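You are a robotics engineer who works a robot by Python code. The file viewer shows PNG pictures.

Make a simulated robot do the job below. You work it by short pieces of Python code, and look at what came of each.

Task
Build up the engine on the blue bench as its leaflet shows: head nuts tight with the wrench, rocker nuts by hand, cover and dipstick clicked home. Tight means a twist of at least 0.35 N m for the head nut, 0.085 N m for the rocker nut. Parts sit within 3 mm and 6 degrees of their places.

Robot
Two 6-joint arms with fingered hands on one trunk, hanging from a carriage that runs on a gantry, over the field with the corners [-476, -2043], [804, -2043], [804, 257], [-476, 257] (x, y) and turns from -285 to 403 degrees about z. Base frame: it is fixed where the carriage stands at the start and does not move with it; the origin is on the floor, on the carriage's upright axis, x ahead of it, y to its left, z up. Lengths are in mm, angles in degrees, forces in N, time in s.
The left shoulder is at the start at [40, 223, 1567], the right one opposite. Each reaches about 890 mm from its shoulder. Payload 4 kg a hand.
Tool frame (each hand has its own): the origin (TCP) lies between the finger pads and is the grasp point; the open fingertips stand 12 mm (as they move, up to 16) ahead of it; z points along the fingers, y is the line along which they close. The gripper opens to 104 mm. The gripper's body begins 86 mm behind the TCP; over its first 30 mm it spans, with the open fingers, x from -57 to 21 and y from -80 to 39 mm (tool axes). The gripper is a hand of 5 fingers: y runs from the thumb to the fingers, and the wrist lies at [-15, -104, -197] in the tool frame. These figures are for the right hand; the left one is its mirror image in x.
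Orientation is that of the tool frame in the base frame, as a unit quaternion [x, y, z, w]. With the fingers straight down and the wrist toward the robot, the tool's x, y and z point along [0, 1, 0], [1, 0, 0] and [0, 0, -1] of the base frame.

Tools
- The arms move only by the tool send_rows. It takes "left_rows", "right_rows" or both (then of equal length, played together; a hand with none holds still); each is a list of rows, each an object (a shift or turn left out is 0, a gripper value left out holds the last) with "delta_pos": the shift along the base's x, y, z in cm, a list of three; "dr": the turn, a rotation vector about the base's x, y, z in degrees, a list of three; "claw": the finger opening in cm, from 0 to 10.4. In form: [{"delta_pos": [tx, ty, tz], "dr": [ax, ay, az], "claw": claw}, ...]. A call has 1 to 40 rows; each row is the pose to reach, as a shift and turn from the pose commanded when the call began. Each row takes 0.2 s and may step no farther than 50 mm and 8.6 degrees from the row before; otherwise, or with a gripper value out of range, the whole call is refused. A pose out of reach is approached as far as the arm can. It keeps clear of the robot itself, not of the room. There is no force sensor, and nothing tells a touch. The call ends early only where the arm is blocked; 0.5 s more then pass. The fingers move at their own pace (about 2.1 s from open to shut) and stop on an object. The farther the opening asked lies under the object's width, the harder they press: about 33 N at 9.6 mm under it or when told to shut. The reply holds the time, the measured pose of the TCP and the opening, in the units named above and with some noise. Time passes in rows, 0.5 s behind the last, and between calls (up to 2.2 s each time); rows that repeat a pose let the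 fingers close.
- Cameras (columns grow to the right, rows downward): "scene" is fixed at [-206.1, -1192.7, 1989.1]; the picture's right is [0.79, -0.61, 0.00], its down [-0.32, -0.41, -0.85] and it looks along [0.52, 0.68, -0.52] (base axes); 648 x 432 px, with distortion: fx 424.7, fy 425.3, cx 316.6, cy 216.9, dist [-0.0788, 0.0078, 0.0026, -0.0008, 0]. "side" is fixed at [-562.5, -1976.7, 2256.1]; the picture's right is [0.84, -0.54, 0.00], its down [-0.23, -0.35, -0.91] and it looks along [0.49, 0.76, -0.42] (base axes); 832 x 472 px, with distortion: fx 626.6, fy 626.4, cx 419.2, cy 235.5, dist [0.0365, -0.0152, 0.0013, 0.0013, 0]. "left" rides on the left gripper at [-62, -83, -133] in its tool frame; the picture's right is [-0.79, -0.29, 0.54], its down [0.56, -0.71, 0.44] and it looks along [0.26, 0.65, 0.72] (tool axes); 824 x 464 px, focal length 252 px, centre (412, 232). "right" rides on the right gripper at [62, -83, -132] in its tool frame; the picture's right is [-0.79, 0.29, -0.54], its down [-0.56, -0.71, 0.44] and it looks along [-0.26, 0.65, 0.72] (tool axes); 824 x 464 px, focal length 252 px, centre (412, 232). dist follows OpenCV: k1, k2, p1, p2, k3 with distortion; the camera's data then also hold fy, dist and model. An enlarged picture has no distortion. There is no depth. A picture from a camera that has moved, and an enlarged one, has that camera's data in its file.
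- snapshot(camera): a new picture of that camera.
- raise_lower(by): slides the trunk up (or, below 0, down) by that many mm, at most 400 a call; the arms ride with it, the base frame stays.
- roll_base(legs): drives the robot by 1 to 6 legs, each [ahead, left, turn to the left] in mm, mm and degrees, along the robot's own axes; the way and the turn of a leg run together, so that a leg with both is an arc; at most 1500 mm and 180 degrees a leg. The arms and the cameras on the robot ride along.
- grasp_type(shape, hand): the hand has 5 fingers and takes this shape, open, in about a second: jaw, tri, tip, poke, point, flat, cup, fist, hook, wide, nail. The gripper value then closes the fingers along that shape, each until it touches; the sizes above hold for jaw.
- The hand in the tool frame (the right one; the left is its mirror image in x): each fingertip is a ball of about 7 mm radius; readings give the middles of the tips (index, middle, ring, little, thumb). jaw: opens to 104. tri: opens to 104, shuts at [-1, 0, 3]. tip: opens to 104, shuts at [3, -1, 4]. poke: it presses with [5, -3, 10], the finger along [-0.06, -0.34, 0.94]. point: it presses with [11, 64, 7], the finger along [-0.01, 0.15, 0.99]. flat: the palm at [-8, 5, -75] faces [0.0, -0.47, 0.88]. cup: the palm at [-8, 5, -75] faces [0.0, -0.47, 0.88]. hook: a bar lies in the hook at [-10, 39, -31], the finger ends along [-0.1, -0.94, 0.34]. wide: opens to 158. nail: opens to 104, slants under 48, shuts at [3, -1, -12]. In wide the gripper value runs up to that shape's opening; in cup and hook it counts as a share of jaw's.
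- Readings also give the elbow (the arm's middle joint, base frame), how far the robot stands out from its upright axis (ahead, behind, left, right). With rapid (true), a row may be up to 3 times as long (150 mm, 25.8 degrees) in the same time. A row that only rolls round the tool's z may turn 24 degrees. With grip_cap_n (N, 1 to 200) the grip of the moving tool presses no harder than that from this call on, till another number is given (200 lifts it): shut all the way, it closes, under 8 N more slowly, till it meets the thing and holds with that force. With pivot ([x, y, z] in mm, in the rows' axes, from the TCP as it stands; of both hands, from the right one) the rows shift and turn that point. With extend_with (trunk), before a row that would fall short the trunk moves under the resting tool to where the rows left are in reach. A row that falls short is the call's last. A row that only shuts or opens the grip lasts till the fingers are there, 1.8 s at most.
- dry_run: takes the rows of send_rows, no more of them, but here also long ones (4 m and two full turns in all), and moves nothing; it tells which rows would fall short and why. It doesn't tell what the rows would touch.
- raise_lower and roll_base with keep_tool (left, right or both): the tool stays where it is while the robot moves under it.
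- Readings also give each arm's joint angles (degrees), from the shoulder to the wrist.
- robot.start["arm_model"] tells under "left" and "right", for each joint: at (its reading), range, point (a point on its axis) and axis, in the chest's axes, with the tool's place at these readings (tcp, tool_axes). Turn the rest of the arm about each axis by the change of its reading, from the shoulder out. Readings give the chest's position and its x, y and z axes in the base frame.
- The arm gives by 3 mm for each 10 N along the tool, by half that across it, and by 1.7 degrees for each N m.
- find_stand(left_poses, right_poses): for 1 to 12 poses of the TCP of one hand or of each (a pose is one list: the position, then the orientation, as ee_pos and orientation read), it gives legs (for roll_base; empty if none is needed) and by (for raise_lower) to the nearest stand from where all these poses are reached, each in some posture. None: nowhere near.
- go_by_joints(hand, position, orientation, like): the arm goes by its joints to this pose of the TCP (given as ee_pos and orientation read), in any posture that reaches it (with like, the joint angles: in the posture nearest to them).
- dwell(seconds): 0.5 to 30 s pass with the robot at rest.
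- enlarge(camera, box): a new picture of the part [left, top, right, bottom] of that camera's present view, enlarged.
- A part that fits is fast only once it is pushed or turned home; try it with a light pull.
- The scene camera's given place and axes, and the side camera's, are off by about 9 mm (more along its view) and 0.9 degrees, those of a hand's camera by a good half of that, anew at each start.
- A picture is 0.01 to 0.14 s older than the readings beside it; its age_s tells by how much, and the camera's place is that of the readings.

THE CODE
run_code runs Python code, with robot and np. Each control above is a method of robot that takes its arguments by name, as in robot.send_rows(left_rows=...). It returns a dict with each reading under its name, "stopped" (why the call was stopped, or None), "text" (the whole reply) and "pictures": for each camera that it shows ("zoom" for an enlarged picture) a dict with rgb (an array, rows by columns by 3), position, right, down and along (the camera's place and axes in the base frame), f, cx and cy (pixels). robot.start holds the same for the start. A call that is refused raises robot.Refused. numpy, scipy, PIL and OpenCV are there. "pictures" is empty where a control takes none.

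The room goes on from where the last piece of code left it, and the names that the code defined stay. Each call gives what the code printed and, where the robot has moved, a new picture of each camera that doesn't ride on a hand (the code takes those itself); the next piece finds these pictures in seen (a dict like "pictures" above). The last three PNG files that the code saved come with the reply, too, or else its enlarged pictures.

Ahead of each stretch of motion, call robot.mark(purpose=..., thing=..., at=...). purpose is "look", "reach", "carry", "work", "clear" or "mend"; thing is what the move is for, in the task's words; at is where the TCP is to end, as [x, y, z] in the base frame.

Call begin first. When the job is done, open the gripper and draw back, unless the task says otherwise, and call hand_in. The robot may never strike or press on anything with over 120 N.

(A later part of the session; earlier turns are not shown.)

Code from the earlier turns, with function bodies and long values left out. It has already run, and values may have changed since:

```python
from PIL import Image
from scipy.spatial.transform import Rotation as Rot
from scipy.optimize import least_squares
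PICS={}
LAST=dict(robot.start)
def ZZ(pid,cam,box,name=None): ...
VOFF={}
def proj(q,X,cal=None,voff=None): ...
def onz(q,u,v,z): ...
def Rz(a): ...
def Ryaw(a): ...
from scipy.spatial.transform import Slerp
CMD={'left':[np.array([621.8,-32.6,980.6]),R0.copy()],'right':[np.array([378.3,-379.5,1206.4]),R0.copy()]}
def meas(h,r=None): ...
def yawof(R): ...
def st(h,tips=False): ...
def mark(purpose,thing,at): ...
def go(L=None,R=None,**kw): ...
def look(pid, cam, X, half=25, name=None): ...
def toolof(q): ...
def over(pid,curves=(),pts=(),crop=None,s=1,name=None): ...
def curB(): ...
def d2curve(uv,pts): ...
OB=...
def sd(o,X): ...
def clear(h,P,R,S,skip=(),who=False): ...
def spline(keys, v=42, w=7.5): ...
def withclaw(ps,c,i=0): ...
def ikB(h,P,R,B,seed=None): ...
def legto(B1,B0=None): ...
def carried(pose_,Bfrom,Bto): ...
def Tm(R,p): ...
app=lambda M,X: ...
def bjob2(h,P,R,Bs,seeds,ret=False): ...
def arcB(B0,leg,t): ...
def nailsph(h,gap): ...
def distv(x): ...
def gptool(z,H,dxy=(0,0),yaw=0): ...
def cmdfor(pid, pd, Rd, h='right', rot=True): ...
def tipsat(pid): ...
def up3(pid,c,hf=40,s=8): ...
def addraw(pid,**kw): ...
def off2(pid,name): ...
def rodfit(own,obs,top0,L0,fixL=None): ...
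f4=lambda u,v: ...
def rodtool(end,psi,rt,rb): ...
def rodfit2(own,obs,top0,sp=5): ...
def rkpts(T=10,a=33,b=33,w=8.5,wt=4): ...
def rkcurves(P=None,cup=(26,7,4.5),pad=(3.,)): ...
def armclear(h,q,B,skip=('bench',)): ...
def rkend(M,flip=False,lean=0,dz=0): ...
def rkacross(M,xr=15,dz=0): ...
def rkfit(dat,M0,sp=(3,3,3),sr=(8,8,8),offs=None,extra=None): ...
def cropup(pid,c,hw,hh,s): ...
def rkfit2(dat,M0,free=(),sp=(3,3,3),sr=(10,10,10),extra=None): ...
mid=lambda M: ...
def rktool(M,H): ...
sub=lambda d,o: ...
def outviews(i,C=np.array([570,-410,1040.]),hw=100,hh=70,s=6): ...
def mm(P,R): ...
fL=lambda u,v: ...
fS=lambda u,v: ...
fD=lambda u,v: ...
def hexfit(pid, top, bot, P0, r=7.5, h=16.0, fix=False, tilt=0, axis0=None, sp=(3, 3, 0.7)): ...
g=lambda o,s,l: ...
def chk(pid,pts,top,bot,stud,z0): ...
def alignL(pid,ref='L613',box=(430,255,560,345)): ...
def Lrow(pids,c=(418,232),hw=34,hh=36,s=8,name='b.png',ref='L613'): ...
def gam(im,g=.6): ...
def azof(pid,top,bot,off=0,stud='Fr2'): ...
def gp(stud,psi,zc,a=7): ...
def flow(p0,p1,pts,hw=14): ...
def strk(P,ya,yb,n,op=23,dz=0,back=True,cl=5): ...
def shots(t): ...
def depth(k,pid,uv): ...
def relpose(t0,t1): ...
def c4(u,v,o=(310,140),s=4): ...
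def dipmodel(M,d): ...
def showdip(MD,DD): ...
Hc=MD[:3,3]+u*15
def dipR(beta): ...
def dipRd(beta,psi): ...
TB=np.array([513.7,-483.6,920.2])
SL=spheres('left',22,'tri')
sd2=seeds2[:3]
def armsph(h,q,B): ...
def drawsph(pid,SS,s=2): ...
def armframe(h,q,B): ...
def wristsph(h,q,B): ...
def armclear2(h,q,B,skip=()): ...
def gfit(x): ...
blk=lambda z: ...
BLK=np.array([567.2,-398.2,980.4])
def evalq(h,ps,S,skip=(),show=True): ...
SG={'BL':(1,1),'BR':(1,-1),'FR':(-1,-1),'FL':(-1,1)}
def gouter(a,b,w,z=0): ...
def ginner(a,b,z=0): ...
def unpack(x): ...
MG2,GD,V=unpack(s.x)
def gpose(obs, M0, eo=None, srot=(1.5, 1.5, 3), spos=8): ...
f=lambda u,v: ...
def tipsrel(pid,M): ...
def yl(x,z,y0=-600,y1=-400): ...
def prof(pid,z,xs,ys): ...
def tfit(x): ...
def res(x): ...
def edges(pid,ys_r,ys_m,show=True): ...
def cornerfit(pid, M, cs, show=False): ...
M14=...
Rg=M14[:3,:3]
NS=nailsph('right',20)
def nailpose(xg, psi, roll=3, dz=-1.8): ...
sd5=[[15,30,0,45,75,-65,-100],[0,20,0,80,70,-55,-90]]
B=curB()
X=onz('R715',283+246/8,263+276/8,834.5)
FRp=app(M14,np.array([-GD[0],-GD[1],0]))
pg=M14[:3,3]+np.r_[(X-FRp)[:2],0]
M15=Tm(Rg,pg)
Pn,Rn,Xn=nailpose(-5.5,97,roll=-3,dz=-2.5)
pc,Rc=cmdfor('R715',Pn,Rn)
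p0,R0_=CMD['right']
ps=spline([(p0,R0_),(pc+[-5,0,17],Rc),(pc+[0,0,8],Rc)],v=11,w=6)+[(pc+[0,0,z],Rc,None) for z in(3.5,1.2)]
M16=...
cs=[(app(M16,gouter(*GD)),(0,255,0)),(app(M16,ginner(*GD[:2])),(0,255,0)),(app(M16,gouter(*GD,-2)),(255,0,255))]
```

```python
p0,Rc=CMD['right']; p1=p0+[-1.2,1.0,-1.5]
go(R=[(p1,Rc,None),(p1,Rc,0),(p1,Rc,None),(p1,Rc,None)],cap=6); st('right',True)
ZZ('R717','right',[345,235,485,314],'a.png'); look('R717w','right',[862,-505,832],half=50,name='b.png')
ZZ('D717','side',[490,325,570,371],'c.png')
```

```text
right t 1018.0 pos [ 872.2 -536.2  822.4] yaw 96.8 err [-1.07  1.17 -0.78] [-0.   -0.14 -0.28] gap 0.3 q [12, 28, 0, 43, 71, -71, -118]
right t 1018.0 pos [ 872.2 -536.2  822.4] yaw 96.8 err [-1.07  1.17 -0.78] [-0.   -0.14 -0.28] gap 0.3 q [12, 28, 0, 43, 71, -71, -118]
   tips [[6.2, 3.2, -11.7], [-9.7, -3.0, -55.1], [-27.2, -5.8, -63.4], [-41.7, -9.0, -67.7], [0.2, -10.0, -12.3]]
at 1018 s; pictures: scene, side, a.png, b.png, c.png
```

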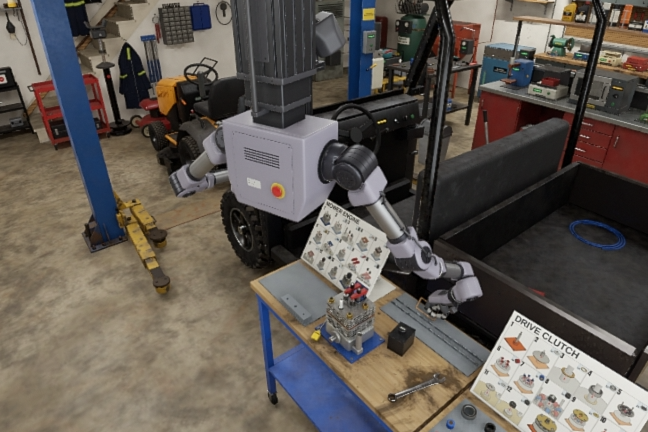

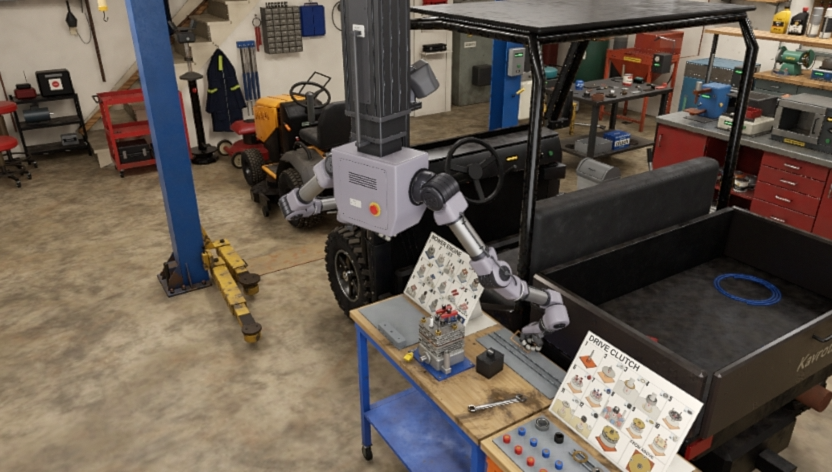

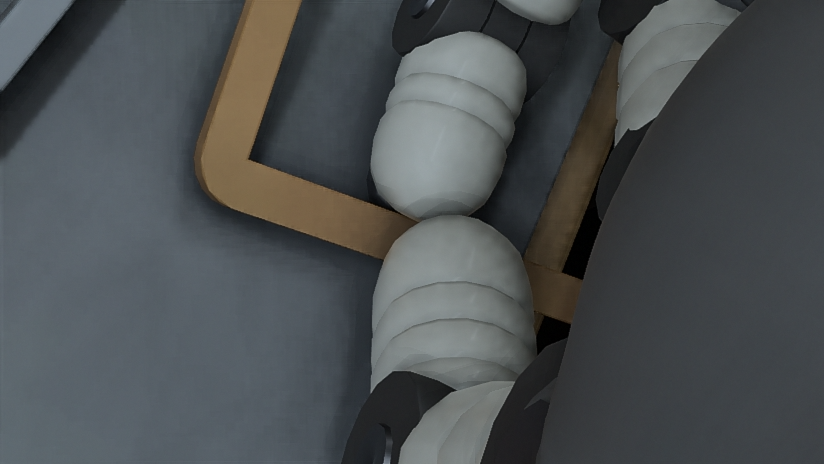

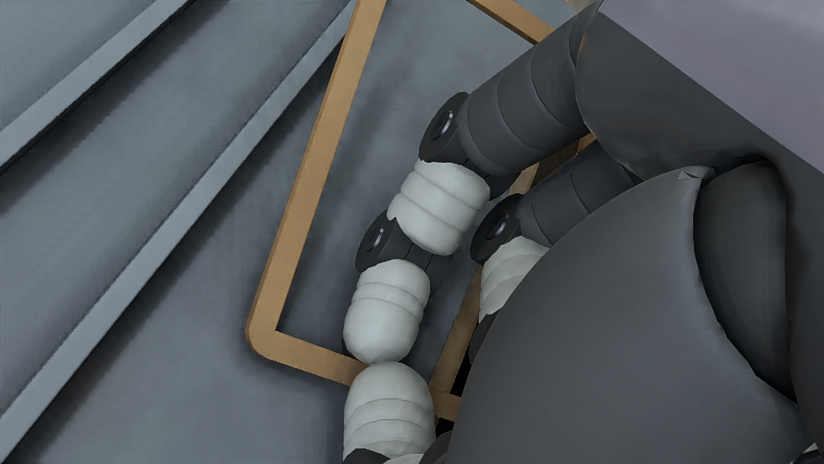

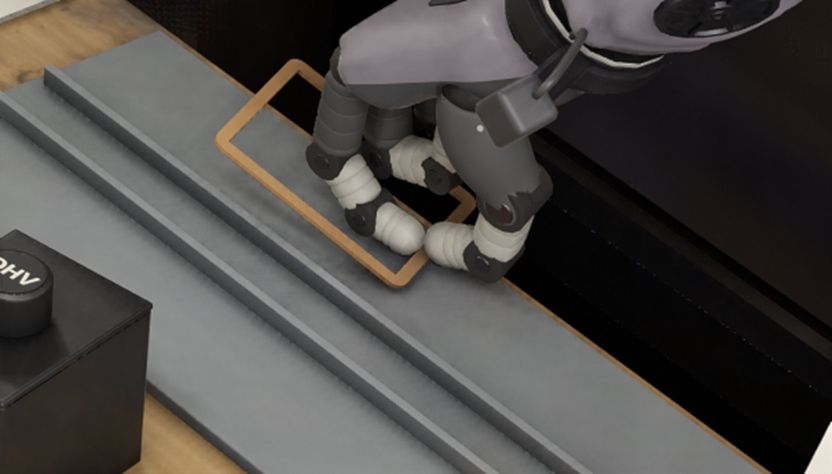

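```python
mark('carry','cover gasket',[527,-396,1026])
p0,Rc=CMD['right']
go(R=[(p0+d,Rc,None) for d in np.array([(-1,0,3),(-4,0,9),(-12,0,16),(-24,0,23),(-38,0,30)],float)]); st('right',True)
p,R=meas('right')
ZZ('R718','right',[345,235,485,314],'a.png'); ZZ('R718w','right',[290,150,530,285],'b.png')
ZZ('D718','side',[480,320,570,371],'c.png')
```

```text
right t 1019.6 pos [ 833.1 -537.6  853.7] yaw 97.2 err [-2.17 -0.23  0.52] [-0.04  0.2   0.18] gap 0.3 q [-4, 33, 0, 69, 75, -71, -105]
right t 1019.6 pos [ 833.1 -537.6  853.7] yaw 97.2 err [-2.17 -0.23  0.52] [-0.04  0.2   0.18] gap 0.3 q [-4, 33, 0, 69, 75, -71, -105]
   tips [[6.2, 3.2, -11.7], [-10.1, -2.5, -57.7], [-26.8, -4.8, -65.9], [-43.2, -7.3, -71.1], [0.2, -10.0, -12.3]]
at 1020 s; pictures: scene, side, a.png, b.png, c.png
```

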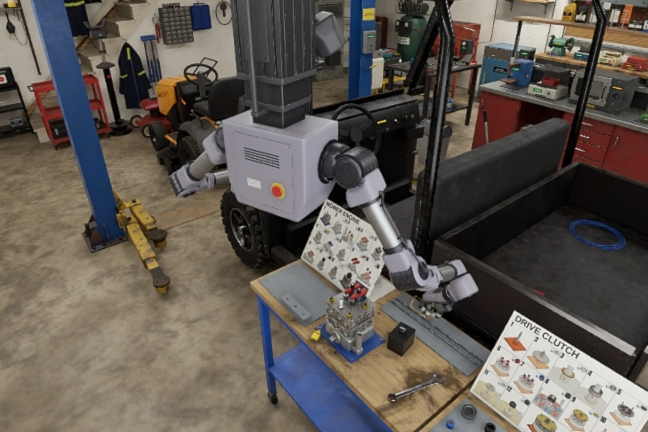

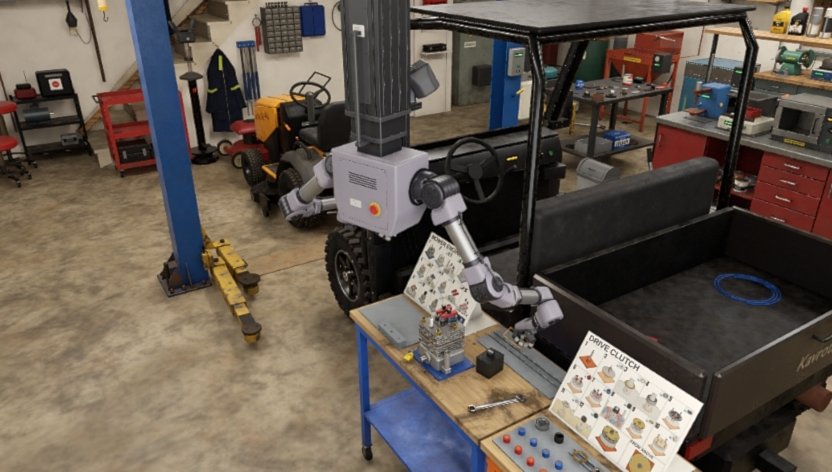

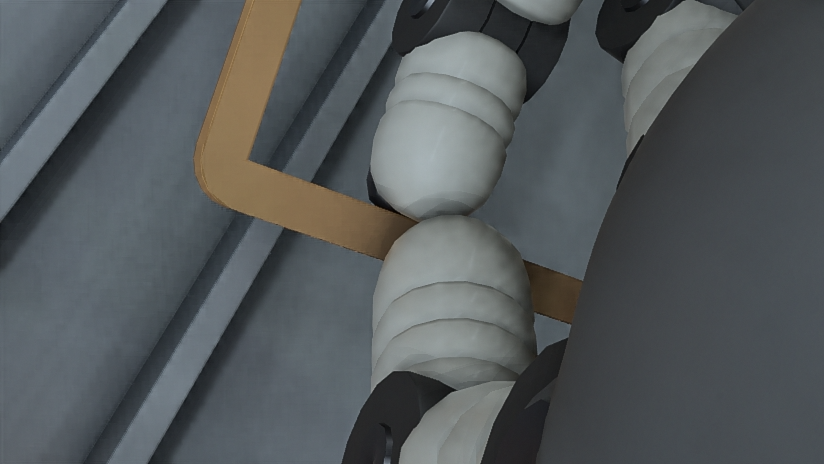

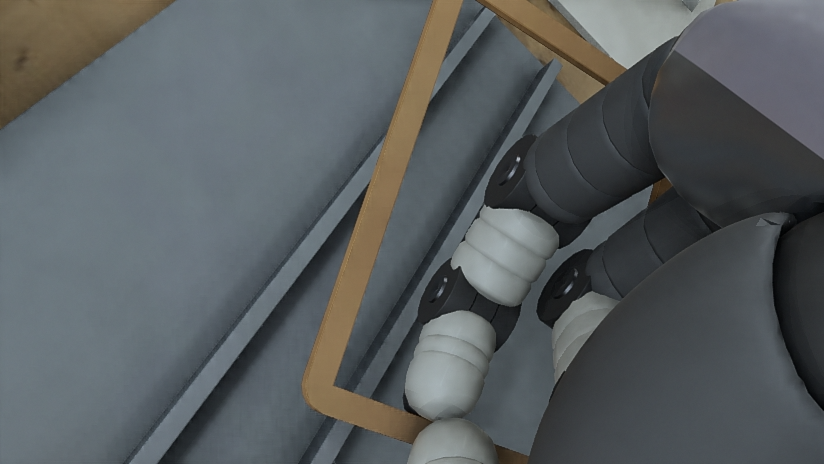

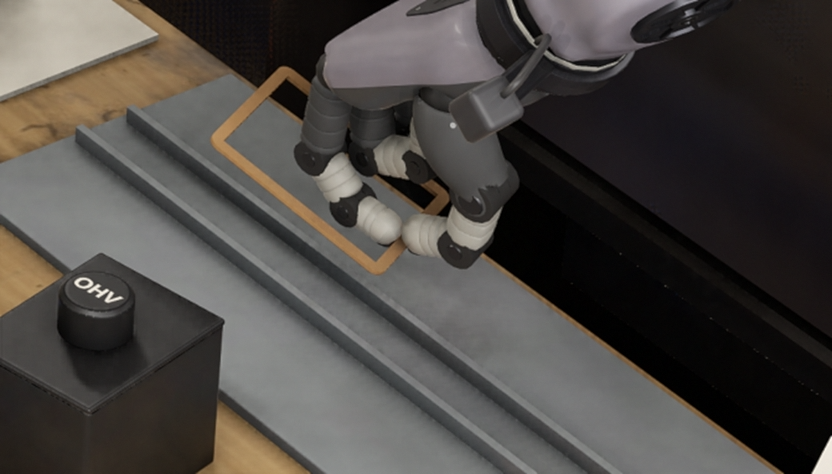

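```python
ZZ('R718u','right',[370,120,510,199],'a.png')
im,o=cropup('R718',(400,240),220,110,3); Image.fromarray(im).save('b.png'); print(o)
```

```text
[180 130]
at 1020 s; pictures: a.png, b.png
```

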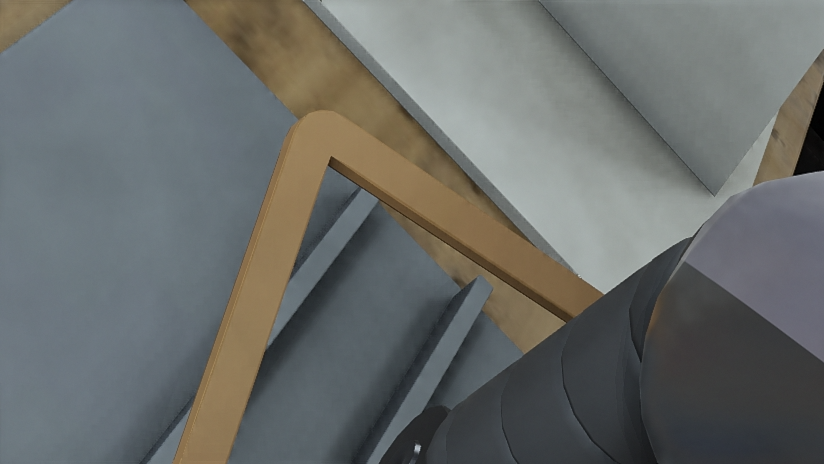

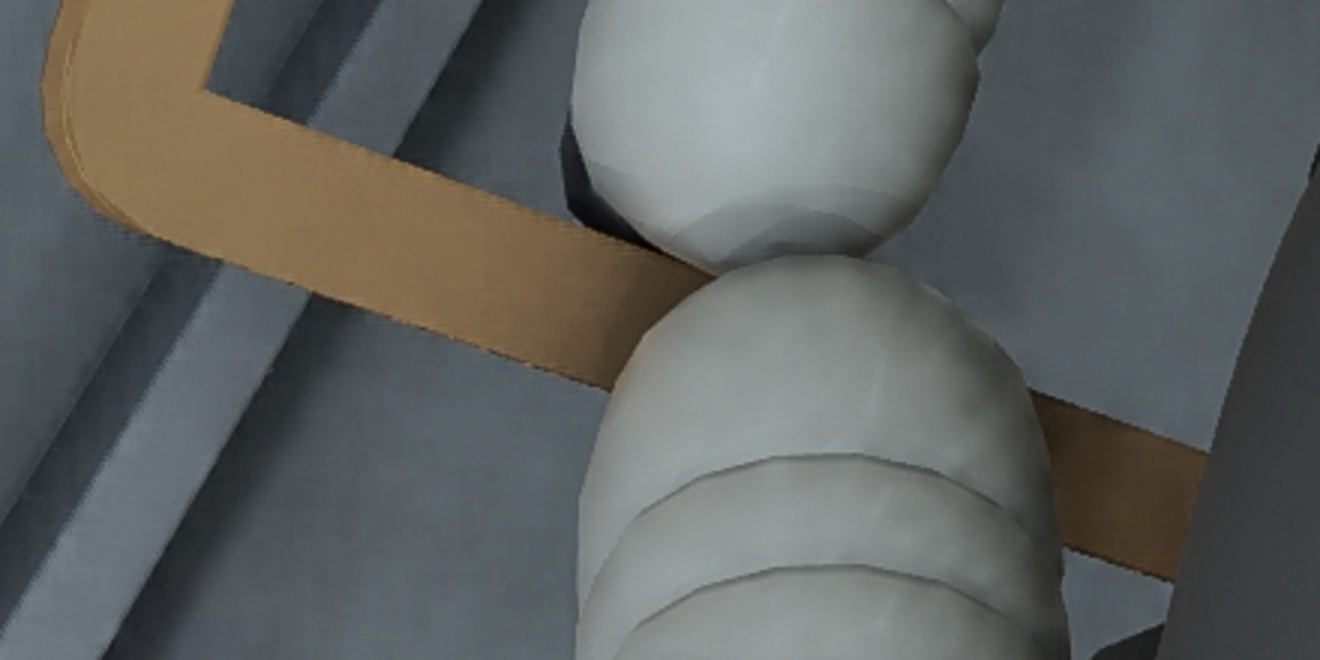

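```python
def gfit2(obs,M0,eo=None,ei=None,srot=(20,20,20),spos=20,extra=None,show=True):
    def un(x): return Tm(Rot.from_rotvec(np.radians(x[3:6])).as_matrix()@M0[:3,:3],M0[:3,3]+x[:3])
    def res(x):
        M=un(x); o=[x[:3]/spos,x[3:]/np.array(srot)]
        for p,d in obs.items():
            for c,uv in d.items(): o.append((proj(p,app(M,np.array([SG[c][0]*GD[0],SG[c][1]*GD[1],0.])))-uv)/.7)
        for p,l in (eo or {}).items(): o.append(d2curve(proj(p,app(M,gouter(*GD))),np.array(l,float))/1.)
        for p,l in (ei or {}).items(): o.append(d2curve(proj(p,app(M,ginner(*GD[:2]))),np.array(l,float))/1.)
        if extra: o.append(np.atleast_1d(extra(M)))
        return np.concatenate(o)
    s=least_squares(res,np.zeros(6)); C=np.linalg.inv(s.jac.T@s.jac)
    if show: print('d',s.x.round(2),'sd',np.sqrt(np.diag(C)).round(2),'res',s.fun[6:].round(1))
    return un(s.x)
def gover(pids,M,s=1,name='a.png',cols=2):
    cs=[(app(M,gouter(*GD)),(0,255,0)),(app(M,ginner(*GD[:2])),(0,255,0)),(app(M,ginner(*GD[:2],-2)),(255,0,255))]
    ims=[np.array(over(p,cs,s=s)) for p in pids]
    while len(ims)%cols: ims.append(ims[0]*0)
    Image.fromarray(np.vstack([np.hstack(ims[i:i+cols]) for i in range(0,len(ims),cols)])).save(name)
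pt,Rt=toolof('R718'); TT_=Tm(Rt,pt)
Mh0=Tm(Rot.from_euler('x',-15,degrees=True).as_matrix()@np.diag([-1,1,-1.]),np.array([-4,37,-16.]))
h=lambda u,v:(180+u/3,130+v/3)
M18=gfit2({'R718':{'FR':h(204,89)},'R718u':{'FL':(331,156)}},TT_@Mh0,eo={'R718u':[(450,191.5),(600,291.5),(320,109.5)],'R718':[h(1165,578),h(500,354)]},ei={'R718':[h(1205,453),h(500,194),(300.5,0)],'R718u':[(229,462)]})
Mh=np.linalg.inv(TT_)@M18; print(Mh); print('bar centre in tool',app(Mh,np.array([-7,-41.5,0.])))
print('tips in gasket',[app(np.linalg.inv(Mh),np.array(t)) for t in LAST['right_fingertips']])
gover(['R718','R718u','R718w'],M18)
```

```text
d [-9.24 -3.22  8.02  8.16  5.55 15.73] sd [0.06 0.23 0.32 0.27 0.42 0.24] res [-0.2 -0.3 -0.1  0.4 -1.8  0.8  0.4 -0.8  0.1  0.9 -0.5  1.4 -1.6]
[[ -0.96   0.22  -0.16   5.2 ]
 [  0.27   0.88  -0.39  34.93]
 [  0.05  -0.42  -0.91 -24.44]
 [  0.     0.     0.     1.  ]]
bar centre in tool [ 2.68 -3.43 -7.3 ]
tips in gasket [array([ -8.83, -33.04,   0.8 ]), array([  2.88, -22.27,  47.29]), array([ 17.88, -24.55,  58.29]), array([ 32.71, -28.21,  66.61]), array([ -6.65, -45.72,   7.51])]
at 1020 s; pictures: a.png
```

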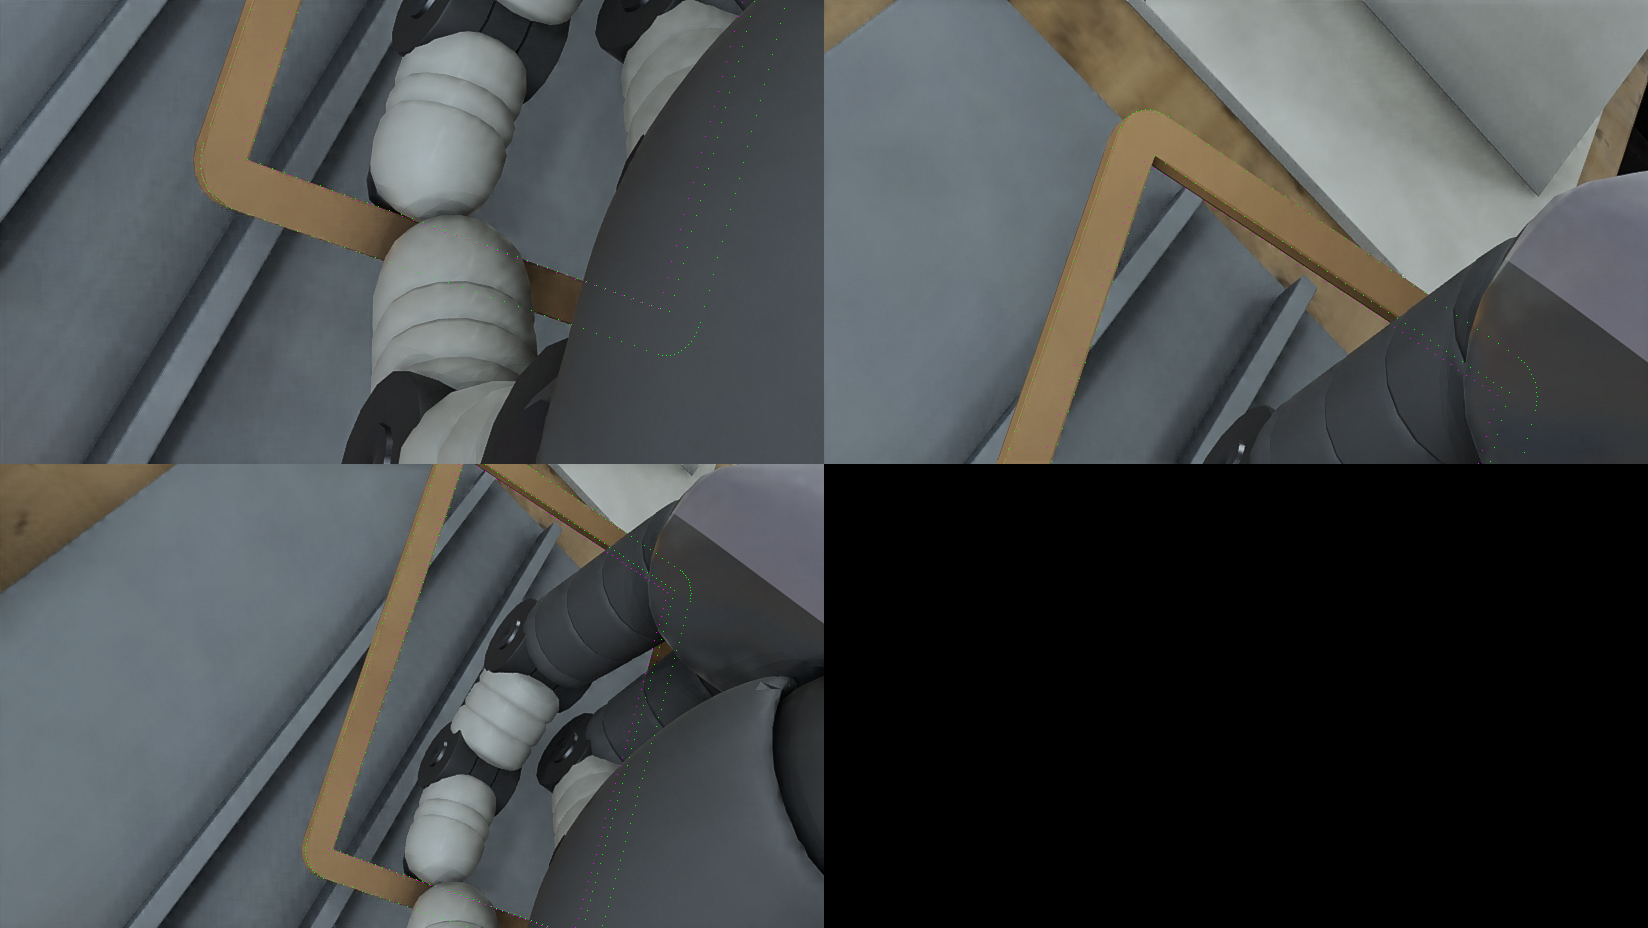

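```python
def gdest(z,tilt=5,dx=0,dy=0,yaw=0,Mh_=None):
    M=Tm(Rz(yaw)@Rot.from_euler('y',tilt,degrees=True).as_matrix()@Rz(-90),np.array([BLK[0]+dx,BLK[1]+dy,z])); T=M@np.linalg.inv(Mh if Mh_ is None else Mh_); return T[:3,3],T[:3,:3]
N0=nailsph('right',-2); N0[:,1]-=3*(N0[:,2]>-25)
for z in(1056,1052,1050,1048,1046):
    Pd,Rd=gdest(z); Xw=Pd+N0[:,:3]@Rd.T
    print(z,Pd,round(yawof(Rd),1),{k:round(float((sd(o,Xw)-N0[:,3]).min()),1) for k,o in OB.items() if (sd(o,Xw)-N0[:,3]).min()<8})
Pd,Rd=gdest(1050); print(Rd,Pd+Rd@[-15,-104,-197])
rng=np.random.default_rng(8); lo=np.array([-40,-260,-5,1516.]);hi=np.array([220,20,25,1516.1]); Bs=lo+(hi-lo)*rng.random((600,4))
J_={'gd':(Pd,Rd),'gd2':(Pd+[0,0,35],Rd),'nudge':([513,-418,992],Ryaw(0)),'cp':([661,-548,880],Ryaw(12)),'cd':([567,-398,1040],Ryaw(0)),'cd2':([567,-398,1135],Ryaw(0)),'dp':(Hc,dipR(35)),'dd':(TB+[0,0,25],dipRd(35,0)),'de':(TB+[0,0,85],dipRd(35,0))}
M_={k:bjob2('right',P,R,Bs,sd2) for k,(P,R) in J_.items()}
w=np.minimum.reduce(list(M_.values()))
for j in np.argsort(-w)[:8]: print(Bs[j].round(0),{k:round(v[j]) for k,v in M_.items()},ikB('right',Pd,Rd,Bs[j])[1])
```

```text
1056 [ 524.54 -395.09 1052.17] -17.7 {}
1052 [ 524.54 -395.09 1048.17] -17.7 {'rs2': 6.8, 'rn2': 5.0, 'rn1': 6.9}
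1050 [ 524.54 -395.09 1046.17] -17.7 {'rs1': 7.3, 'rs2': 4.8, 'rn2': 3.0, 'rn1': 5.3}
1048 [ 524.54 -395.09 1044.17] -17.7 {'rs1': 5.8, 'rs2': 2.8, 'rn2': 1.0, 'rn1': 3.7}
1046 [ 524.54 -395.09 1042.17] -17.7 {'rs1': 4.4, 'rs2': 0.8, 'rn2': -0.9, 'rn1': 2.2}
[[ 0.21  0.84 -0.5 ]
 [ 0.96 -0.27 -0.05]
 [-0.18 -0.47 -0.86]] [ 532.28 -371.1  1268.02]
[  26. -215.    7. 1516.] {'gd': 6, 'gd2': 6, 'nudge': 9, 'cp': 13, 'cd': 8, 'cd2': 7, 'dp': 17, 'dd': 26, 'de': 25} [  19.  -10.    0.   85.  -22. -100.   17.]
[  31. -220.    7. 1516.] {'gd': 5, 'gd2': 5, 'nudge': 8, 'cp': 20, 'cd': 7, 'cd2': 6, 'dp': 16, 'dd': 28, 'de': 25} [  18.  -10.    0.   87.  -23. -100.   17.]
[  56. -172.    1. 1516.] {'gd': 5, 'gd2': 4, 'nudge': 10, 'cp': 5, 'cd': 7, 'cd2': 7, 'dp': 18, 'dd': 11, 'de': 25} [ 17. -11.   0.  88. -23. -99.  11.]
[  42. -232.    9. 1516.] {'gd': 4, 'gd2': 4, 'nudge': 7, 'cp': 25, 'cd': 6, 'cd2': 4, 'dp': 16, 'dd': 28, 'de': 24} [  16.  -11.    0.   90.  -24. -101.   17.]
[  24. -255.   13. 1516.] {'gd': 7, 'gd2': 3, 'nudge': 8, 'cp': 24, 'cd': 7, 'cd2': 7, 'dp': 16, 'dd': 27, 'de': 23} [  17.   -9.    0.   89.  -22. -102.   21.]
[   6. -253.   14. 1516.] {'gd': 9, 'gd2': 3, 'nudge': 11, 'cp': 22, 'cd': 11, 'cd2': 11, 'dp': 18, 'dd': 27, 'de': 22} [  19.   -6.    0.   87.  -19. -102.   23.]
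[ 135. -125.   -2. 1516.] {'gd': 4, 'gd2': 3, 'nudge': 16, 'cp': 31, 'cd': 11, 'cd2': 10, 'dp': 22, 'dd': 23, 'de': 22} [   7.  -10.    0.  103.  -22. -102.    4.]
[  33. -246.   12. 1516.] {'gd': 7, 'gd2': 3, 'nudge': 8, 'cp': 25, 'cd': 7, 'cd2': 7, 'dp': 16, 'dd': 27, 'de': 23} [  16.   -9.    0.   91.  -22. -102.   20.]
at 1020 s; pictures: none, as the robot has not moved
```

```python
rng=np.random.default_rng(9); lo=np.array([40,-260,-15,1516.]);hi=np.array([330,120,25,1620]); Bs=lo+(hi-lo)*rng.random((1400,4)); Bs[:600,3]=1516
sd6=[[0,20,0,100,0,-80,10],[0,20,0,80,0,-55,0]]
J2={k:J_[k] for k in('gd','gd2','nudge','cp','cd','cd2')}
M_={k:bjob2('right',P,R,Bs,sd6) for k,(P,R) in J2.items()}
w=np.minimum.reduce(list(M_.values()))
for sel in(np.arange(600),np.arange(600,1400)):
    for j in sel[np.argsort(-w[sel])[:6]]:
        print(Bs[j].round(0),{k:round(v[j]) for k,v in M_.items()},{k:round(bjob2('right',*J_[k],Bs[j:j+1],sd2)[0]) for k in('dp','dd','de')},ikB('right',Pd,Rd,Bs[j])[1])
    print()
```

```text
[  66. -150.    2. 1516.] {'gd': 8, 'gd2': 5, 'nudge': 15, 'cp': 12, 'cd': 11, 'cd2': 12} {'dp': 21, 'dd': -99, 'de': 24} [  15.   -8.    0.   92.  -20. -101.   10.]
[ 146.  -68.   -8. 1516.] {'gd': 8, 'gd2': 4, 'nudge': 21, 'cp': 6, 'cd': 15, 'cd2': 17} {'dp': 17, 'dd': -99, 'de': 24} [  10.   -7.    0.   99.  -18. -101.   -1.]
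[  61. -150.    4. 1516.] {'gd': 9, 'gd2': 4, 'nudge': 17, 'cp': 14, 'cd': 14, 'cd2': 15} {'dp': 23, 'dd': -99, 'de': 22} [  15.   -5.    0.   93.  -18. -102.   12.]
[ 120. -125.   -3. 1516.] {'gd': 4, 'gd2': 3, 'nudge': 14, 'cp': 28, 'cd': 9, 'cd2': 9} {'dp': 21, 'dd': 11, 'de': 23} [  10.  -11.    0.   98.  -23. -101.    4.]
[ 166.  -88.   -6. 1516.] {'gd': 5, 'gd2': 3, 'nudge': 20, 'cp': 33, 'cd': 14, 'cd2': 11} {'dp': 19, 'dd': -99, 'de': 22} [   5.   -8.    0.  105.  -20. -102.   -0.]
[ 223.  -12.  -15. 1516.] {'gd': 9, 'gd2': 3, 'nudge': 26, 'cp': 14, 'cd': 23, 'cd2': 11} {'dp': 10, 'dd': -99, 'de': 13} [   4.   -3.    0.  107.  -13. -102.   -7.]

[ 164. -133.   15. 1619.] {'gd': 21, 'gd2': 17, 'nudge': 22, 'cp': 13, 'cd': 26, 'cd2': 14} {'dp': -99, 'dd': -99, 'de': -99} [-15.   8.   0. 105.  -5. -88.  29.]
[ 124. -165.   11. 1598.] {'gd': 13, 'gd2': 13, 'nudge': 19, 'cp': 15, 'cd': 18, 'cd2': 17} {'dp': 7, 'dd': -99, 'de': 22} [ -3.  -0.   0.  99. -13. -92.  22.]
[ 219.  -82.   12. 1618.] {'gd': 27, 'gd2': 21, 'nudge': 14, 'cp': 16, 'cd': 25, 'cd2': 12} {'dp': -99, 'dd': -99, 'de': -99} [-24.  15.   0. 111.   0. -84.  30.]
[ 223.  -83.    8. 1616.] {'gd': 22, 'gd2': 19, 'nudge': 18, 'cp': 16, 'cd': 29, 'cd2': 12} {'dp': -99, 'dd': -99, 'de': -99} [-20.   9.   0. 110.  -4. -86.  23.]
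[ 190. -110.   11. 1605.] {'gd': 21, 'gd2': 15, 'nudge': 22, 'cp': 16, 'cd': 28, 'cd2': 11} {'dp': -3, 'dd': -99, 'de': -99} [-16.   8.   0. 109.  -5. -89.  25.]
[ 162. -171.   13. 1589.] {'gd': 12, 'gd2': 11, 'nudge': 18, 'cp': 15, 'cd': 17, 'cd2': 10} {'dp': 10, 'dd': -99, 'de': 13} [-10.  -1.   0. 108. -14. -94.  22.]
at 1020 s; pictures: none, as the robot has not moved
```

```python
B0=curB(); D2=[175,-115,12,B0[3]+85]
print({k:round(bjob2('right',*J2[k],np.array([D2]),sd6)[0]) for k in J2})
hov=gdest(1082); pre=carried(hov,D2,B0); print(pre[0],yawof(pre[1]))
p0,Rc=CMD['right']
Rm=Slerp([0,1],Rot.from_matrix([Rc,pre[1]]))(.5).as_matrix()
ps=spline([(p0,Rc),((p0+pre[0])/2+[-8,0,12],Rm),pre],v=24,w=7.5)
GS=np.c_[app(Mh,gouter(*GD)[::4]),np.full(len(gouter(*GD)[::4]),3.)]; NG=np.r_[N0,GS]
o=evalq('right',ps,NG)
B1=B0[:3]+[D2[3]]; leg=legto(D2,B1); print(leg); qq=ikB('right',*hov,D2)[1]; Lp=meas('left')
for t in np.linspace(0,1,7):
    B=arcB(B1,leg,t); print(carried(pre,B0,B)[0].round(0),clear('right',*carried(pre,B0,B),NG,who=True),armclear2('right',qq,B),clear('left',*carried(Lp,B0,B),SL,who=True))
```

```text
{'gd': 20, 'gd2': 14, 'nudge': 24, 'cp': 16, 'cd': 28, 'cd2': 12}
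[ 781.48 -468.56  993.17] -10.697786069367666
[ 830. -533.  866.] 90 m 25 step 12 35.0 rail2 (106.0, 'truck') [ -9.  34.   0.  77.  73. -66. -94.]
[ 824. -528.  877.] 83 m 25 step 12 46.8 rail2 (117.0, 'truck') [-13.  34.   0.  84.  69. -62. -81.]
[ 819. -524.  889.] 77 m 25 step 12 57.9 rail2 (129.0, 'truck') [-17.  35.   0.  91.  64. -60. -69.]
[ 814. -519.  900.] 70 m 25 step 12 64.9 handle (141.0, 'truck') [-19.  34.   0.  96.  58. -58. -57.]
[ 810. -514.  911.] 63 m 26 step 12 68.0 handle (153.0, 'truck') [-21.  33.   0. 100.  51. -58. -45.]
[ 806. -510.  921.] 56 m 27 step 11 71.7 handle (159.0, 'rk2') [-23.  32.   0. 104.  44. -59. -34.]
[ 802. -505.  931.] 49 m 28 step 10 69.0 handle (151.0, 'rk2') [-24.  30.   0. 107.  37. -61. -24.]
[ 799. -501.  940.] 42 m 29 step 9 65.8 handle (143.0, 'rk2') [-24.  28.   0. 109.  31. -64. -16.]
[ 796. -496.  948.] 35 m 29 step 8 64.0 handle (136.0, 'rk2') [-23.  26.   0. 111.  25. -68.  -8.]
[ 793. -491.  957.] 28 m 27 step 7 63.4 handle (131.0, 'rk2') [-23.  23.   0. 113.  19. -73.  -1.]
[ 790. -487.  965.] 20 m 26 step 6 64.1 handle (127.0, 'rk2') [-21.  20.   0. 114.  14. -78.   5.]
[ 787. -482.  973.] 13 m 25 step 6 66.2 handle (125.0, 'rk2') [-20.  17.   0. 115.   9. -83.  11.]
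[ 785. -478.  980.] 5 m 24 step 5 69.5 handle (124.0, 'rn2') [-18.  14.   0. 115.   5. -87.  16.]
[ 783. -473.  987.] -3 m 19 step 5 73.8 handle (115.0, 'rn2') [-16.  12.   0. 115.   0. -92.  21.]
[ 781. -469.  993.] -11 m 15 step 5 78.9 handle (106.0, 'rn2') [-14.  10.   0. 114.  -4. -96.  26.]
min margin 14.5 max step 12 min clear 35.0 arm 106
[-185.38115074562185, 174.56490971124538, -7.051008731321243]
[ 781. -469. 1078.] (np.float64(100.8), 'leaflet') (146.0, 'post') (np.float64(195.4), 'leaflet')
[ 738. -459. 1078.] (np.float64(93.2), 'leaflet') (184.0, 'post') (np.float64(222.2), 'leaflet')
[ 695. -448. 1078.] (np.float64(95.4), 'leaflet') (183.0, 'rn1') (np.float64(249.5), 'leaflet')
[ 652. -436. 1078.] (np.float64(71.1), 'rk2') (179.0, 'rn1') (np.float64(277.2), 'leaflet')
[ 609. -423. 1078.] (np.float64(51.1), 'rn2') (185.0, 'rn1') (np.float64(305.2), 'leaflet')
[ 567. -410. 1078.] (np.float64(34.0), 'rn2') (196.0, 'rn1') (np.float64(333.4), 'leaflet')
[ 525. -395. 1078.] (np.float64(34.6), 'rn1') (205.0, 'rn1') (np.float64(358.5), 'bench')
at 1020 s; pictures: none, as the robot has not moved
```

```python
mark('carry','cover gasket',gdest(1050)[0])
go(R=ps); st('right',True)
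ZZ('R719','right',[345,235,485,314]); ZZ('R719u','right',[370,120,510,199])
pt,Rt=toolof('R719'); gover(['R719','R719u'],Tm(Rt,pt)@Mh)
```

```text
right t 1023.1 pos [ 781.  -469.7  992.7] yaw -11.0 err [-0.48 -1.14 -0.47] [ 0.13  0.24 -0.33] gap 0.3 q [-14, 10, 0, 114, -3, -97, 26]
right t 1023.1 pos [ 781.  -469.7  992.7] yaw -11.0 err [-0.48 -1.14 -0.47] [ 0.13  0.24 -0.33] gap 0.3 q [-14, 10, 0, 114, -3, -97, 26]
   tips [[5.2, 4.9, -12.2], [-9.3, -3.0, -59.3], [-27.6, -4.1, -65.6], [-43.2, -7.3, -71.1], [-0.1, -8.8, -14.5]]
at 1023 s; pictures: scene, side, a.png
```

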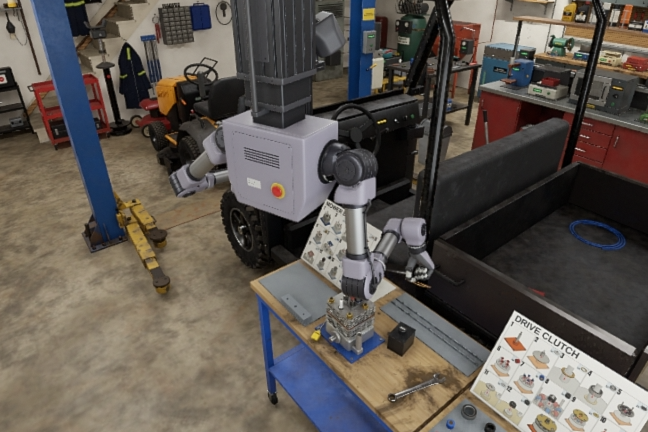

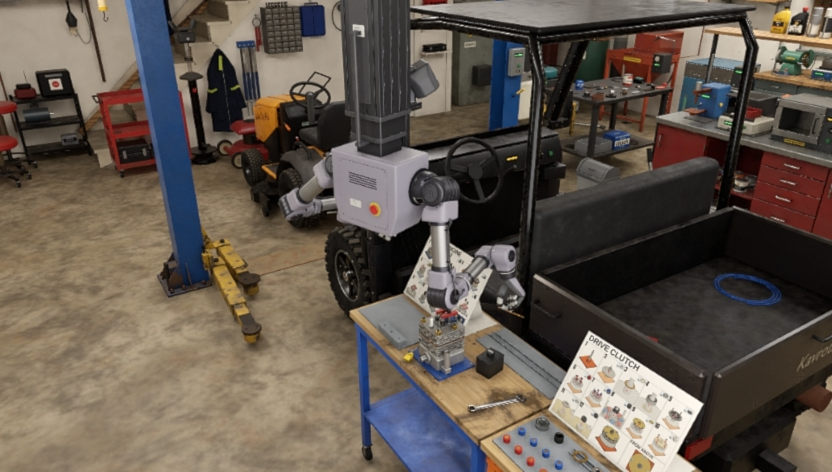

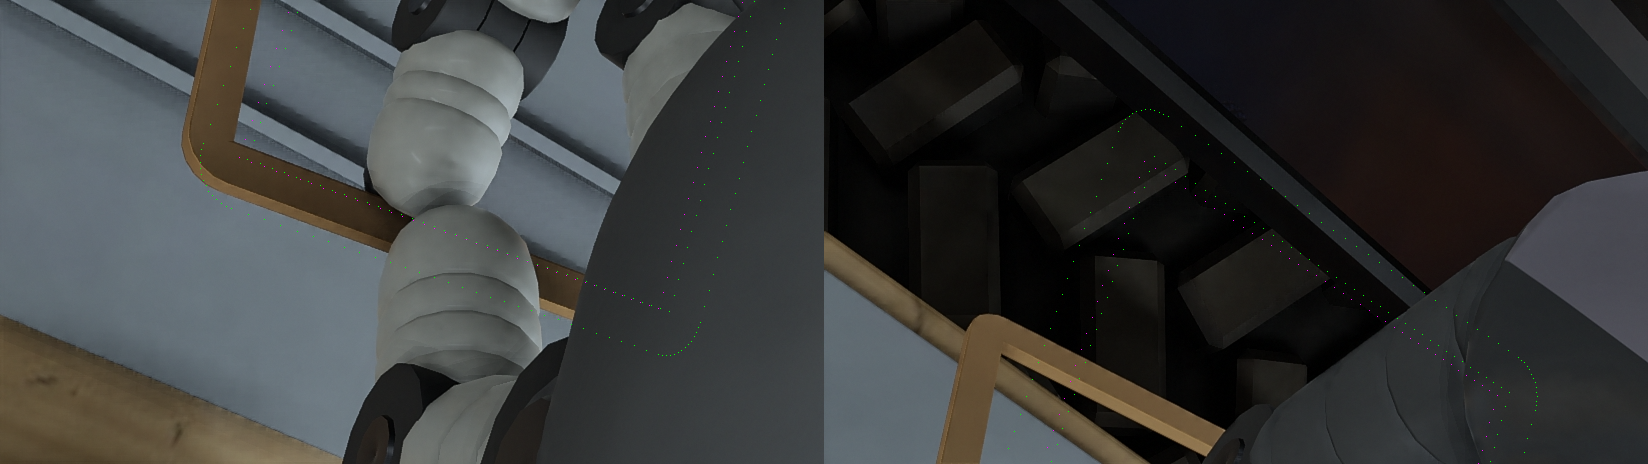

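```python
im,o=cropup('R719',(390,220),220,110,3); im2,o2=cropup('R719u',(260,380),220,80,3); Image.fromarray(np.vstack([im,im2])).save('b.png'); print(o,o2)
```

```text
[170 110] [ 40 300]
at 1023 s; pictures: b.png
```

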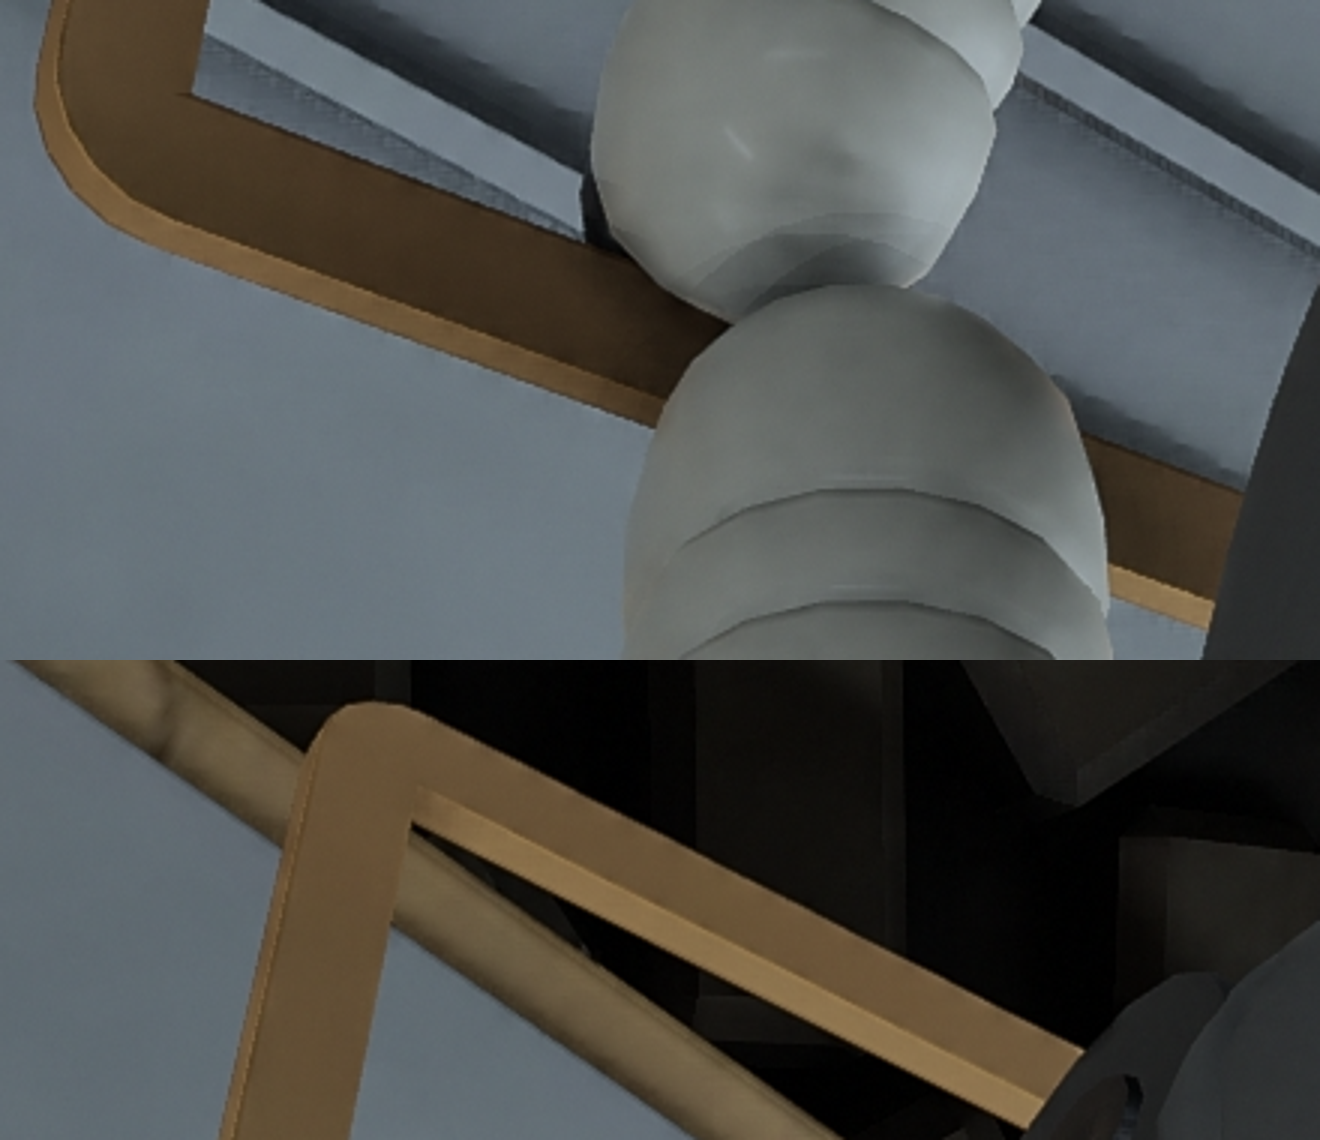

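```python
h=lambda u,v:(170+u/3,110+v/3); h2=lambda u,v:(40+u/3,300+(v-660)/3)
pt,Rt=toolof('R719'); TT_=Tm(Rt,pt)
piv=Tm(np.eye(3),np.array([0,-41.5,0.])); Mh0=Mh@piv@Tm(Rot.from_euler('x',-24,degrees=True).as_matrix(),np.zeros(3))@np.linalg.inv(piv)
M19=gfit2({'R719':{'FR':h(191,94)},'R719u':{'FL':h2(420,785)}},TT_@Mh0,eo={'R719u':[h2(600,804),h2(1070,1045),h2(370,701)],'R719':[h(1210,600),h(500,343)]},ei={'R719':[h(1240,491),h(500,210),(260,0)],'R719u':[h2(351,1138),h2(1030,1092)]})
Mh1=Mh.copy(); Mh=np.linalg.inv(TT_)@M19; print(Mh); print('bar centre in tool',app(Mh,np.array([-7,-41.5,0.])))
print('tips in gasket',[app(np.linalg.inv(Mh),np.array(t)) for t in LAST['right_fingertips']])
gover(['R719','R719u'],M19)
N0=nailsph('right',-2); N0[:,1]-=1.5*(N0[:,2]>-25)
for tl in(0,5,10):
  for z in(1040,1036,1033,1030):
    Pd,Rd=gdest(z,tilt=tl); Xw=Pd+N0[:,:3]@Rd.T
    print(tl,z,Pd,round(yawof(Rd),1),{k:round(float((sd(o,Xw)-N0[:,3]).min()),1) for k,o in OB.items() if (sd(o,Xw)-N0[:,3]).min()<5})
```

```text
d [-0.26 -4.34 -4.44 -9.33  4.26 -0.81] sd [0.47 1.12 2.94 0.67 0.98 0.16] res [-0.4 -0.2 -0.3  0.4 -0.5 -0.7  0.  -0.6  0.6  0.2 -0.2  1.1 -0.3  0.6]
[[-0.98  0.18  0.09  3.6 ]
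 [ 0.19  0.98  0.06 41.04]
 [-0.08  0.07 -0.99 -3.23]
 [ 0.    0.    0.    1.  ]]
bar centre in tool [ 2.91 -0.97 -5.78]
tips in gasket [array([ -7.66, -35.81,   6.93]), array([  8.64, -49.69,  52.02]), array([ 26.83, -54.56,  56.6 ]), array([ 41.93, -60.95,  60.5 ]), array([ -4.86, -50.38,   7.95])]
0 1040 [ 526.55 -393.79 1034.06] -10.8 {}
0 1036 [ 526.55 -393.79 1030.06] -10.8 {}
0 1033 [ 526.55 -393.79 1027.06] -10.8 {'rk1': 3.0}
0 1030 [ 526.55 -393.79 1024.06] -10.8 {'rk1': 0.0, 'rn2': 3.8}
5 1040 [ 526.18 -393.79 1037.62] -10.8 {}
5 1036 [ 526.18 -393.79 1033.62] -10.8 {}
5 1033 [ 526.18 -393.79 1030.62] -10.8 {}
5 1030 [ 526.18 -393.79 1027.62] -10.8 {'rk1': 2.8, 'rn2': 3.4}
10 1040 [ 526.13 -393.79 1041.21] -10.9 {}
10 1036 [ 526.13 -393.79 1037.21] -10.9 {}
10 1033 [ 526.13 -393.79 1034.21] -10.9 {}
10 1030 [ 526.13 -393.79 1031.21] -10.9 {'rs2': 5.0, 'rn2': 3.1}
at 1023 s; pictures: a.png
```

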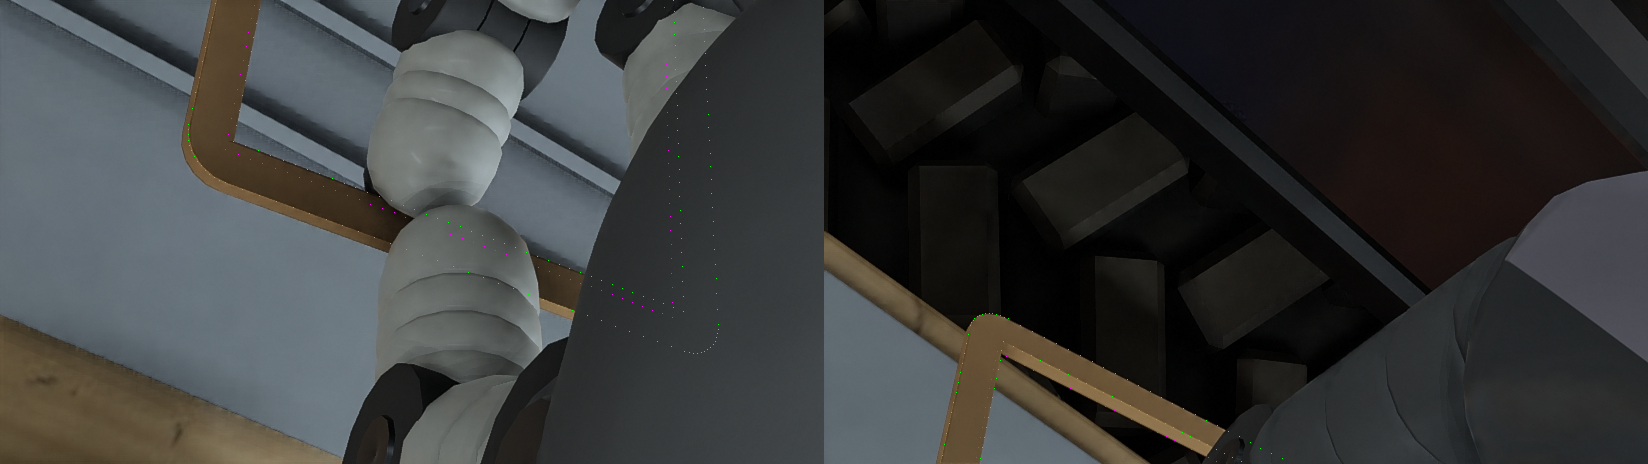

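```python
J_['gd']=gdest(1030); J_['gd2']=gdest(1064)
B0=curB()
for D_ in([130,-125,10],[110,-125,9],[150,-110,8],[140,-90,5],[90,-130,9]):
    D2=np.array([D_+[B0[3]]]); pre=carried(gdest(1064),D2[0],B0)
    print(D_,{k:round(bjob2('right',*J_[k],D2,sd6+sd2[1:])[0]) for k in J_},pre[0].round(0),clear('right',*pre,NG,who=True))
```

```text
[130, -125, 10] {'gd': 17, 'gd2': 11, 'nudge': 22, 'cp': 26, 'cd': 19, 'cd2': 5, 'dp': 25, 'dd': 21, 'de': 9} [ 834. -437. 1062.] (np.float64(69.8), 'leaflet')
[110, -125, 9] {'gd': 20, 'gd2': 14, 'nudge': 24, 'cp': 27, 'cd': 23, 'cd2': 9, 'dp': 25, 'dd': 20, 'de': 15} [ 857. -426. 1062.] (np.float64(47.1), 'post')
[150, -110, 8] {'gd': 15, 'gd2': 10, 'nudge': 21, 'cp': 27, 'cd': 18, 'cd2': 3, 'dp': 23, 'dd': 21, 'de': 10} [ 824. -440. 1062.] (np.float64(71.0), 'leaflet')
[140, -90, 5] {'gd': 18, 'gd2': 12, 'nudge': 23, 'cp': 29, 'cd': 21, 'cd2': 7, 'dp': 21, 'dd': -99, 'de': 17} [ 849. -434. 1062.] (np.float64(59.0), 'post')
[90, -130, 9] {'gd': 22, 'gd2': 17, 'nudge': 27, 'cp': 27, 'cd': 26, 'cd2': 12, 'dp': 26, 'dd': 14, 'de': 17} [ 876. -417. 1062.] (np.float64(26.6), 'post')
at 1023 s; pictures: none, as the robot has not moved
```

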